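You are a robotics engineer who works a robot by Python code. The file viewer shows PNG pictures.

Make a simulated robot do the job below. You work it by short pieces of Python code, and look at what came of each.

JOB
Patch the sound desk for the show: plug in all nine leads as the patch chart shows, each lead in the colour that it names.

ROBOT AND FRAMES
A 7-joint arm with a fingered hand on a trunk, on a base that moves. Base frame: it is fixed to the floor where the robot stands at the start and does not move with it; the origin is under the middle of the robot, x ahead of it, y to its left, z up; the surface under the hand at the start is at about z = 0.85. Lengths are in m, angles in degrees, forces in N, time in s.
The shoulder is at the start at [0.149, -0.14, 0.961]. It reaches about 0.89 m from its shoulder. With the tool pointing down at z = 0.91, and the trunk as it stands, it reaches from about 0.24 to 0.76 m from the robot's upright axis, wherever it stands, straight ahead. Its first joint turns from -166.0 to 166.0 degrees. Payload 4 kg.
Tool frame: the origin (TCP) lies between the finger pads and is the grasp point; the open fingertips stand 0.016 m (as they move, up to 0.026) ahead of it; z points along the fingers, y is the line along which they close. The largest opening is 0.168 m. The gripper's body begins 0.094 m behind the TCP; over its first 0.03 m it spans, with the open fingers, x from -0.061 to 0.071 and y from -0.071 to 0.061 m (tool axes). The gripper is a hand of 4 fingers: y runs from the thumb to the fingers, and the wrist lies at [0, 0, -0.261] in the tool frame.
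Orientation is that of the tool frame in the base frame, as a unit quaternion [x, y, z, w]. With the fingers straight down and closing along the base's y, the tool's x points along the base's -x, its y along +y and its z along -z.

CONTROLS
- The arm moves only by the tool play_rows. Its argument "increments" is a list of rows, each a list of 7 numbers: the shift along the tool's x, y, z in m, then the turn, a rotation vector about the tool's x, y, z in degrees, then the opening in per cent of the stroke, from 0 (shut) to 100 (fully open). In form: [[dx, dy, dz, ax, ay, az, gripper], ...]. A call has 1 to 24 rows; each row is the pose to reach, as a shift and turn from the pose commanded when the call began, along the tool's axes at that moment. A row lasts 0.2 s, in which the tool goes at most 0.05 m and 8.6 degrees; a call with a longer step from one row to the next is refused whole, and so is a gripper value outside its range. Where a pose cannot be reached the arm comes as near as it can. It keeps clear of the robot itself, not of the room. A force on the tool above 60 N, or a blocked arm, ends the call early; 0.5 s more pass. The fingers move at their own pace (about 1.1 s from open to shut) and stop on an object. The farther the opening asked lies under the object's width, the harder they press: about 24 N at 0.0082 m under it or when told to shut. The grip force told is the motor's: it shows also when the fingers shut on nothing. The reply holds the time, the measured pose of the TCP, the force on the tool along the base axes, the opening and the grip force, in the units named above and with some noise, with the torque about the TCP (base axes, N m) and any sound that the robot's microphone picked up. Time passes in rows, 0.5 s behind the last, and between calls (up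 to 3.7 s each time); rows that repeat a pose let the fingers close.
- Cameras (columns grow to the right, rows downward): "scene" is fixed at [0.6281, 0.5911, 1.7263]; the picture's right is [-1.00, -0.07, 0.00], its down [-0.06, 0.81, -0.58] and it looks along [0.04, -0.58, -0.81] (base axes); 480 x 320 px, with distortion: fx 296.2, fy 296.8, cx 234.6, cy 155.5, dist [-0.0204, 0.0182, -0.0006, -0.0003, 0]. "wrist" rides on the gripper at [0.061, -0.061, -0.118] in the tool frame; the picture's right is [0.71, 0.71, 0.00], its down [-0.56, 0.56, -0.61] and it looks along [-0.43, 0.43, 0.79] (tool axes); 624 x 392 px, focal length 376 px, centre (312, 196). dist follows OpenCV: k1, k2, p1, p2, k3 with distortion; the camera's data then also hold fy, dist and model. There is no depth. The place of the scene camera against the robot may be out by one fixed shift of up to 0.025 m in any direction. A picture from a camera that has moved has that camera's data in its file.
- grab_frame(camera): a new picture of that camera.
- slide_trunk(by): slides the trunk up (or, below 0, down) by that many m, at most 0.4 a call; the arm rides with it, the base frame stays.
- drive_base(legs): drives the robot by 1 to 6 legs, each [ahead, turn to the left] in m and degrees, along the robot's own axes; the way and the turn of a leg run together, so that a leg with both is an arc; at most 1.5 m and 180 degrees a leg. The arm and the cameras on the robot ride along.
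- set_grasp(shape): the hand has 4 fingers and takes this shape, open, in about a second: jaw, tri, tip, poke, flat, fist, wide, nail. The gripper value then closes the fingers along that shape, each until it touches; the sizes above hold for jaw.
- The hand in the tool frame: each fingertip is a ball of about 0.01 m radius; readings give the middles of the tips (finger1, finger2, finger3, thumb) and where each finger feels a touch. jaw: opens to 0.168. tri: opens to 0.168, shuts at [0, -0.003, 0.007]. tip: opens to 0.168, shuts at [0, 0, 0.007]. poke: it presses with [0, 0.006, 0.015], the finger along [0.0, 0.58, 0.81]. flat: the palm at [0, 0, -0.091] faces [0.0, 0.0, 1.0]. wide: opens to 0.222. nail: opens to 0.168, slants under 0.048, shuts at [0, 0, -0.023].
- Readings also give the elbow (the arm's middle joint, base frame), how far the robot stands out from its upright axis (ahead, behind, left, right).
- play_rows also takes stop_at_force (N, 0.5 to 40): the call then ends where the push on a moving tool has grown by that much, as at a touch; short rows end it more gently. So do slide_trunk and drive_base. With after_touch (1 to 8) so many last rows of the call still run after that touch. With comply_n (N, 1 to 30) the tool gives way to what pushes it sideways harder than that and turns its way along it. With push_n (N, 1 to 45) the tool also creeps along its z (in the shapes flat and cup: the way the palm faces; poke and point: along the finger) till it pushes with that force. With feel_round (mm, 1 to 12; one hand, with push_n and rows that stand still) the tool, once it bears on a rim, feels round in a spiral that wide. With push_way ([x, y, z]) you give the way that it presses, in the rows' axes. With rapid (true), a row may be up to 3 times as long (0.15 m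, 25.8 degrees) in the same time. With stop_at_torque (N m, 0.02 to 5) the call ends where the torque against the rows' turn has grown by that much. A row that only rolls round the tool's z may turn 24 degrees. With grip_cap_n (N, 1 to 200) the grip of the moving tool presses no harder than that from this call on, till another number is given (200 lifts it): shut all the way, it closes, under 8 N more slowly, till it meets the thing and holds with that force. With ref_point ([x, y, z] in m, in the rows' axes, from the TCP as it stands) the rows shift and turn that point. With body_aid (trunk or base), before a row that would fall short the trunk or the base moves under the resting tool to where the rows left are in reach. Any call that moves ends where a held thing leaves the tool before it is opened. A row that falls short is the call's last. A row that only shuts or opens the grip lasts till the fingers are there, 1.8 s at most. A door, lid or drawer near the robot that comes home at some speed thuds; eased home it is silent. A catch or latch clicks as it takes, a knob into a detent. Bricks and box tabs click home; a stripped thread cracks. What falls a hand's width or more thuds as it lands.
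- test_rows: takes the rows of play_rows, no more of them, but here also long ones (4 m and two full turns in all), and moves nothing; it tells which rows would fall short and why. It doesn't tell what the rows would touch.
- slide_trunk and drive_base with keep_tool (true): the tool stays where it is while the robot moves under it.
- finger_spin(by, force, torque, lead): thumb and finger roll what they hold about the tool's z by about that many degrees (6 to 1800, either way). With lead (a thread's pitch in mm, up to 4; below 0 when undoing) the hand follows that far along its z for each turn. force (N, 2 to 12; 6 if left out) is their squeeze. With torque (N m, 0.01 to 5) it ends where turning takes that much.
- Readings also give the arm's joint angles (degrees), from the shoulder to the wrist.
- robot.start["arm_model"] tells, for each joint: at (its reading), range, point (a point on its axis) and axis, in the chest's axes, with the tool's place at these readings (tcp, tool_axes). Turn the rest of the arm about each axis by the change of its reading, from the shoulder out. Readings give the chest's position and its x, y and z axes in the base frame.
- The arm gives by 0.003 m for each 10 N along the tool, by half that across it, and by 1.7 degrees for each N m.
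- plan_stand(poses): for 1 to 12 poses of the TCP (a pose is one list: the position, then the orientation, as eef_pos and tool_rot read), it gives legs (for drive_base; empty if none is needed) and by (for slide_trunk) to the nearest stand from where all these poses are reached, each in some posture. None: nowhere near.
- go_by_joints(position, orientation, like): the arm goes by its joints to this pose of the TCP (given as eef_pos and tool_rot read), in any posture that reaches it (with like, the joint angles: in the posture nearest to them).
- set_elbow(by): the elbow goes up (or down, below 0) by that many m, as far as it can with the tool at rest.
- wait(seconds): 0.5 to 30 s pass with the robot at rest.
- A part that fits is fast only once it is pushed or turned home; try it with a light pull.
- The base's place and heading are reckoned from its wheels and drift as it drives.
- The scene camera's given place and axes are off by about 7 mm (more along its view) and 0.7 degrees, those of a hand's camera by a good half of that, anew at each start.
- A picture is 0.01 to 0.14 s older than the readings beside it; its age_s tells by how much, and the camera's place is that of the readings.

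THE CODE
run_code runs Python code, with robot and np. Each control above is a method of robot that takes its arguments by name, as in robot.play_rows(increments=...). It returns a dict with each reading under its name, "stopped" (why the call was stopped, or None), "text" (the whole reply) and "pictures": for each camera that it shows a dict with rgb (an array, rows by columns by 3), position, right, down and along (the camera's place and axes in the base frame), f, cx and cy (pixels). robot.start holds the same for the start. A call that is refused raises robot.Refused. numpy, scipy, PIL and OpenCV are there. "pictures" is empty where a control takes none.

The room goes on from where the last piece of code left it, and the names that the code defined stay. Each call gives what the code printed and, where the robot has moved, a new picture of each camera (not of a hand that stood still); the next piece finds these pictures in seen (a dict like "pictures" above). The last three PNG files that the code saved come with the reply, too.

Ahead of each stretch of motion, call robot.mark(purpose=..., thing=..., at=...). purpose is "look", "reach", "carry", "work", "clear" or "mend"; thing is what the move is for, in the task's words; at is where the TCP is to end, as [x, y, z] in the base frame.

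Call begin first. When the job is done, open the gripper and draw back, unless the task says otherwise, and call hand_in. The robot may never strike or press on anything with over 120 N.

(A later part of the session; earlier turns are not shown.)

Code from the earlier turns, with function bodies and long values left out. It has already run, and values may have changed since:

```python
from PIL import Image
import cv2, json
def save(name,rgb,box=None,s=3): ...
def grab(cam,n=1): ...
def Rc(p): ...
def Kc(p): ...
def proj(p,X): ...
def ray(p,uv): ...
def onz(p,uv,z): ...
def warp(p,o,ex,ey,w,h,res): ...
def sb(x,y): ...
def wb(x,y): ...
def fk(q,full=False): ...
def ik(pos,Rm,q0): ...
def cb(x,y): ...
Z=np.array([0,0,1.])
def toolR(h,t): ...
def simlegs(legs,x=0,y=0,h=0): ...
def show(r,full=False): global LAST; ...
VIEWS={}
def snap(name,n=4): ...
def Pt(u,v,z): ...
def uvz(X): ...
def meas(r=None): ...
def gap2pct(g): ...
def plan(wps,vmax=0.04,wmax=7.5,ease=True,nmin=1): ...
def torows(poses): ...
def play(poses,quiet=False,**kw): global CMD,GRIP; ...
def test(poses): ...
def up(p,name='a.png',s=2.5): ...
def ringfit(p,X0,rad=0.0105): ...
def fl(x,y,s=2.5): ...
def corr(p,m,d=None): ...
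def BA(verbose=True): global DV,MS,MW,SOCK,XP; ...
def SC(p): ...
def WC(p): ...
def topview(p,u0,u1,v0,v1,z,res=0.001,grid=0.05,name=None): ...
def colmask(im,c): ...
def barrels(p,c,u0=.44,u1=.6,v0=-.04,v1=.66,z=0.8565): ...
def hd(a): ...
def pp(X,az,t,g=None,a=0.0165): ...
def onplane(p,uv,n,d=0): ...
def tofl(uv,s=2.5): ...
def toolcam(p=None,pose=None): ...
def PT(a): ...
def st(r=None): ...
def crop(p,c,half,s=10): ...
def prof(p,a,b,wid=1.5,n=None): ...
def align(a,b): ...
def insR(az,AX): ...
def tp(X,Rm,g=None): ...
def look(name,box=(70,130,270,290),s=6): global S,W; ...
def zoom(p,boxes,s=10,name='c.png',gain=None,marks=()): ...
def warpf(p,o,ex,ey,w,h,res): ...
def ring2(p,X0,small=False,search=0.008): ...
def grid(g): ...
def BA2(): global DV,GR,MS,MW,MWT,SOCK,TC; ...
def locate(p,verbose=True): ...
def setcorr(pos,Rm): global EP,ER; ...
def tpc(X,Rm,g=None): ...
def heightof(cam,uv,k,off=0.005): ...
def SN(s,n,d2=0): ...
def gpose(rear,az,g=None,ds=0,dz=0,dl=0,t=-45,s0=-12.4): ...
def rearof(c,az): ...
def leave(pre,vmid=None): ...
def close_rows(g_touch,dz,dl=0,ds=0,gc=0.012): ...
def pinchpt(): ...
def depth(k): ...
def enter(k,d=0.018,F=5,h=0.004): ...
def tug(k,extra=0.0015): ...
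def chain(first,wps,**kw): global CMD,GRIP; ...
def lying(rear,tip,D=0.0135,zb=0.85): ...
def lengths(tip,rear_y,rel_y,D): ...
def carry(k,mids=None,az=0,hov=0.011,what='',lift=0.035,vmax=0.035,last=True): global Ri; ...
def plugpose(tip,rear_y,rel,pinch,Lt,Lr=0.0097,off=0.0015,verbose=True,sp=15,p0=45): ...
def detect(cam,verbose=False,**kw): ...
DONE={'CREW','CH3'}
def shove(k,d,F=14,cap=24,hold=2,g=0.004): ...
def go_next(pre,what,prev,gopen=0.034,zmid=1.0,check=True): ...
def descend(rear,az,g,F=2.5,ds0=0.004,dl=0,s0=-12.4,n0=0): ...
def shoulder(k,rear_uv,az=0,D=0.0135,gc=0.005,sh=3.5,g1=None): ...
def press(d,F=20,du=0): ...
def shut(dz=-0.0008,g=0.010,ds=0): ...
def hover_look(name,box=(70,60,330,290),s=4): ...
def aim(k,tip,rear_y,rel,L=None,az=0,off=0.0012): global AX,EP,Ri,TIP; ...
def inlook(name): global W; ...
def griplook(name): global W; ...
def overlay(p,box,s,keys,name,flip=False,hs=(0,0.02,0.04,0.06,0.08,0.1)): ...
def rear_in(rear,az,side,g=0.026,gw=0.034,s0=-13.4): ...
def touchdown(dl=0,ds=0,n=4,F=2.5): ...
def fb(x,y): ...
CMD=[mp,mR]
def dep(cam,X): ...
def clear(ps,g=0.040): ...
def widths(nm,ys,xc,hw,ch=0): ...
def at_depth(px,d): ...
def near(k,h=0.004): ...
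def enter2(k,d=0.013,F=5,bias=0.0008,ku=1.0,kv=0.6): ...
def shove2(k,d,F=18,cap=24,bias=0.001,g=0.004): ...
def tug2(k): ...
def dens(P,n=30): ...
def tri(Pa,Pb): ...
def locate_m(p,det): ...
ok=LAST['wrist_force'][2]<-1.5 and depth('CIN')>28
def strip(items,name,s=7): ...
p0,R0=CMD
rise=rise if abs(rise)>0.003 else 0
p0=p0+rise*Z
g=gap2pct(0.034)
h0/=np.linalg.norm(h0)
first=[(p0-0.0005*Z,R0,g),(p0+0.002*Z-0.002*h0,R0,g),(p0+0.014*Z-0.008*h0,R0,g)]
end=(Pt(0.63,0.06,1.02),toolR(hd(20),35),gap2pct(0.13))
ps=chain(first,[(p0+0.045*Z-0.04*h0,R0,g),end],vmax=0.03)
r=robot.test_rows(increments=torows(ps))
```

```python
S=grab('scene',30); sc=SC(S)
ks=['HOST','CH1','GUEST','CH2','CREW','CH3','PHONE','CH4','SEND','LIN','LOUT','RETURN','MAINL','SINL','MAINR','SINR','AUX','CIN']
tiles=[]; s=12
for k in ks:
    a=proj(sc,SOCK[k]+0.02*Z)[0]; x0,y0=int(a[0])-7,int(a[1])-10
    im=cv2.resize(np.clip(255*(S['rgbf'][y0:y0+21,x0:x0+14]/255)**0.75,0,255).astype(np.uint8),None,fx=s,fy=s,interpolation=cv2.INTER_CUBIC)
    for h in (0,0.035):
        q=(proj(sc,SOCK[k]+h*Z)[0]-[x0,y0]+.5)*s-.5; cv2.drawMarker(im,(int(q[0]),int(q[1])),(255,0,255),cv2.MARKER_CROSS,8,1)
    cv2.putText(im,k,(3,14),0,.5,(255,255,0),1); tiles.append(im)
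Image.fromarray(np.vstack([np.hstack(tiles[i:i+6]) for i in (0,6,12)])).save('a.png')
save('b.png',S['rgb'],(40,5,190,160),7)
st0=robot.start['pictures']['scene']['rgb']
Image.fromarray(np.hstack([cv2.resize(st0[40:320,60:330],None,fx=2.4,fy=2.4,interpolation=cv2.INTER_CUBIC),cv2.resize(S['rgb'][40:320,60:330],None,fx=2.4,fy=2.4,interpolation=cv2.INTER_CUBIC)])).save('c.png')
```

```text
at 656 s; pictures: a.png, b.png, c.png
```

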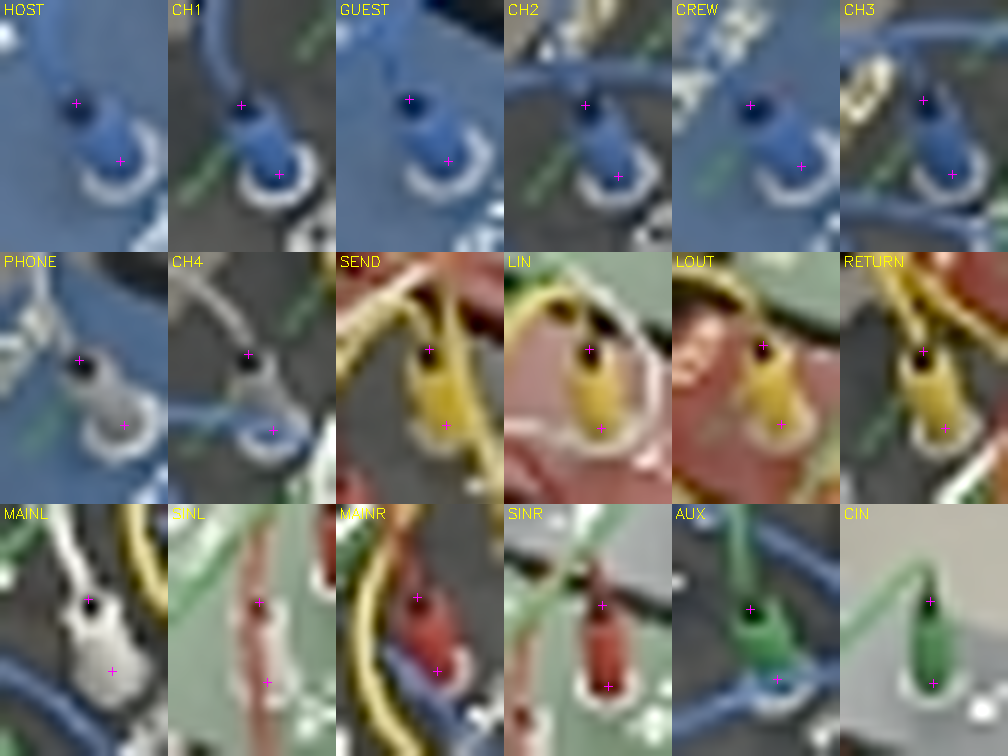

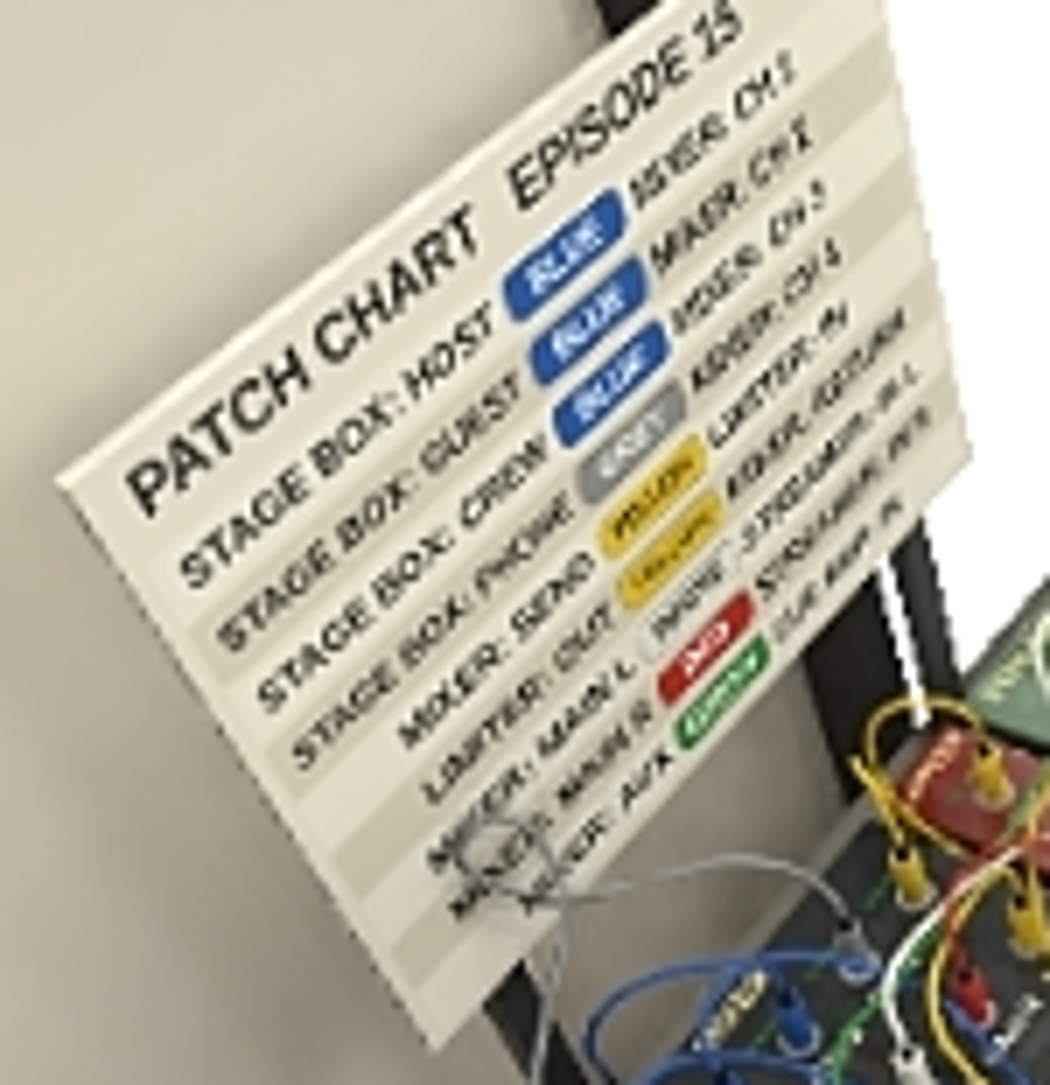

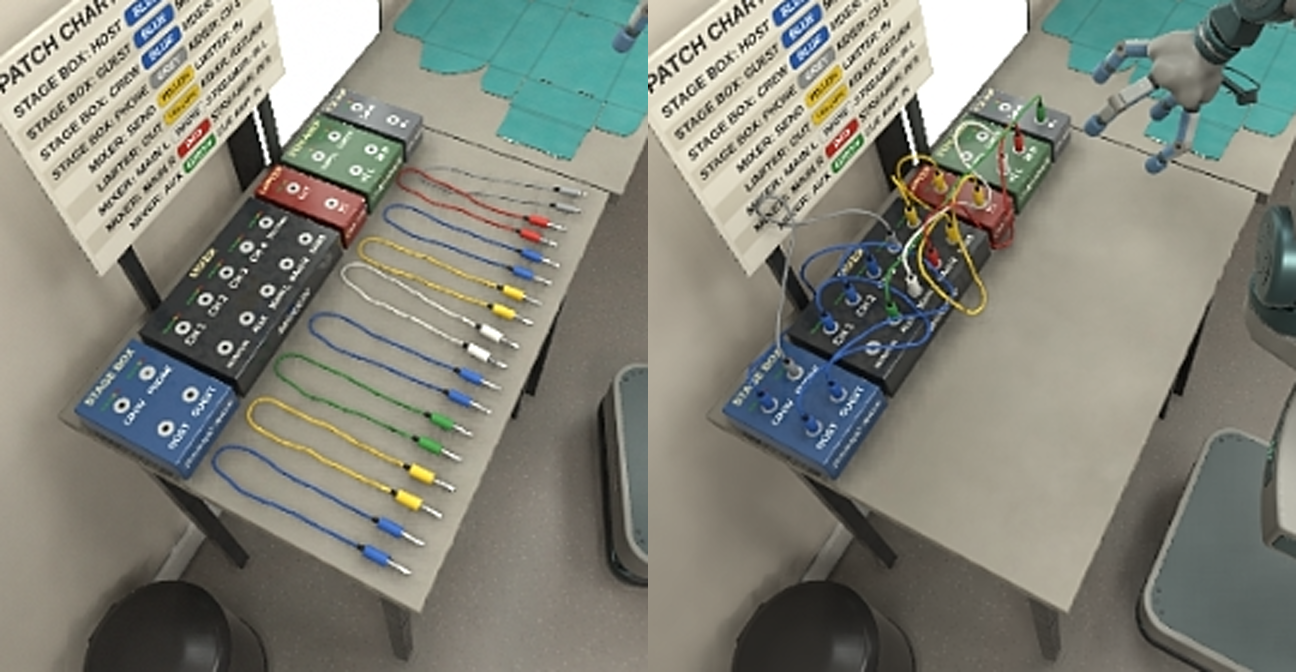

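Request:
hand_in()

```text
Handed in.
```

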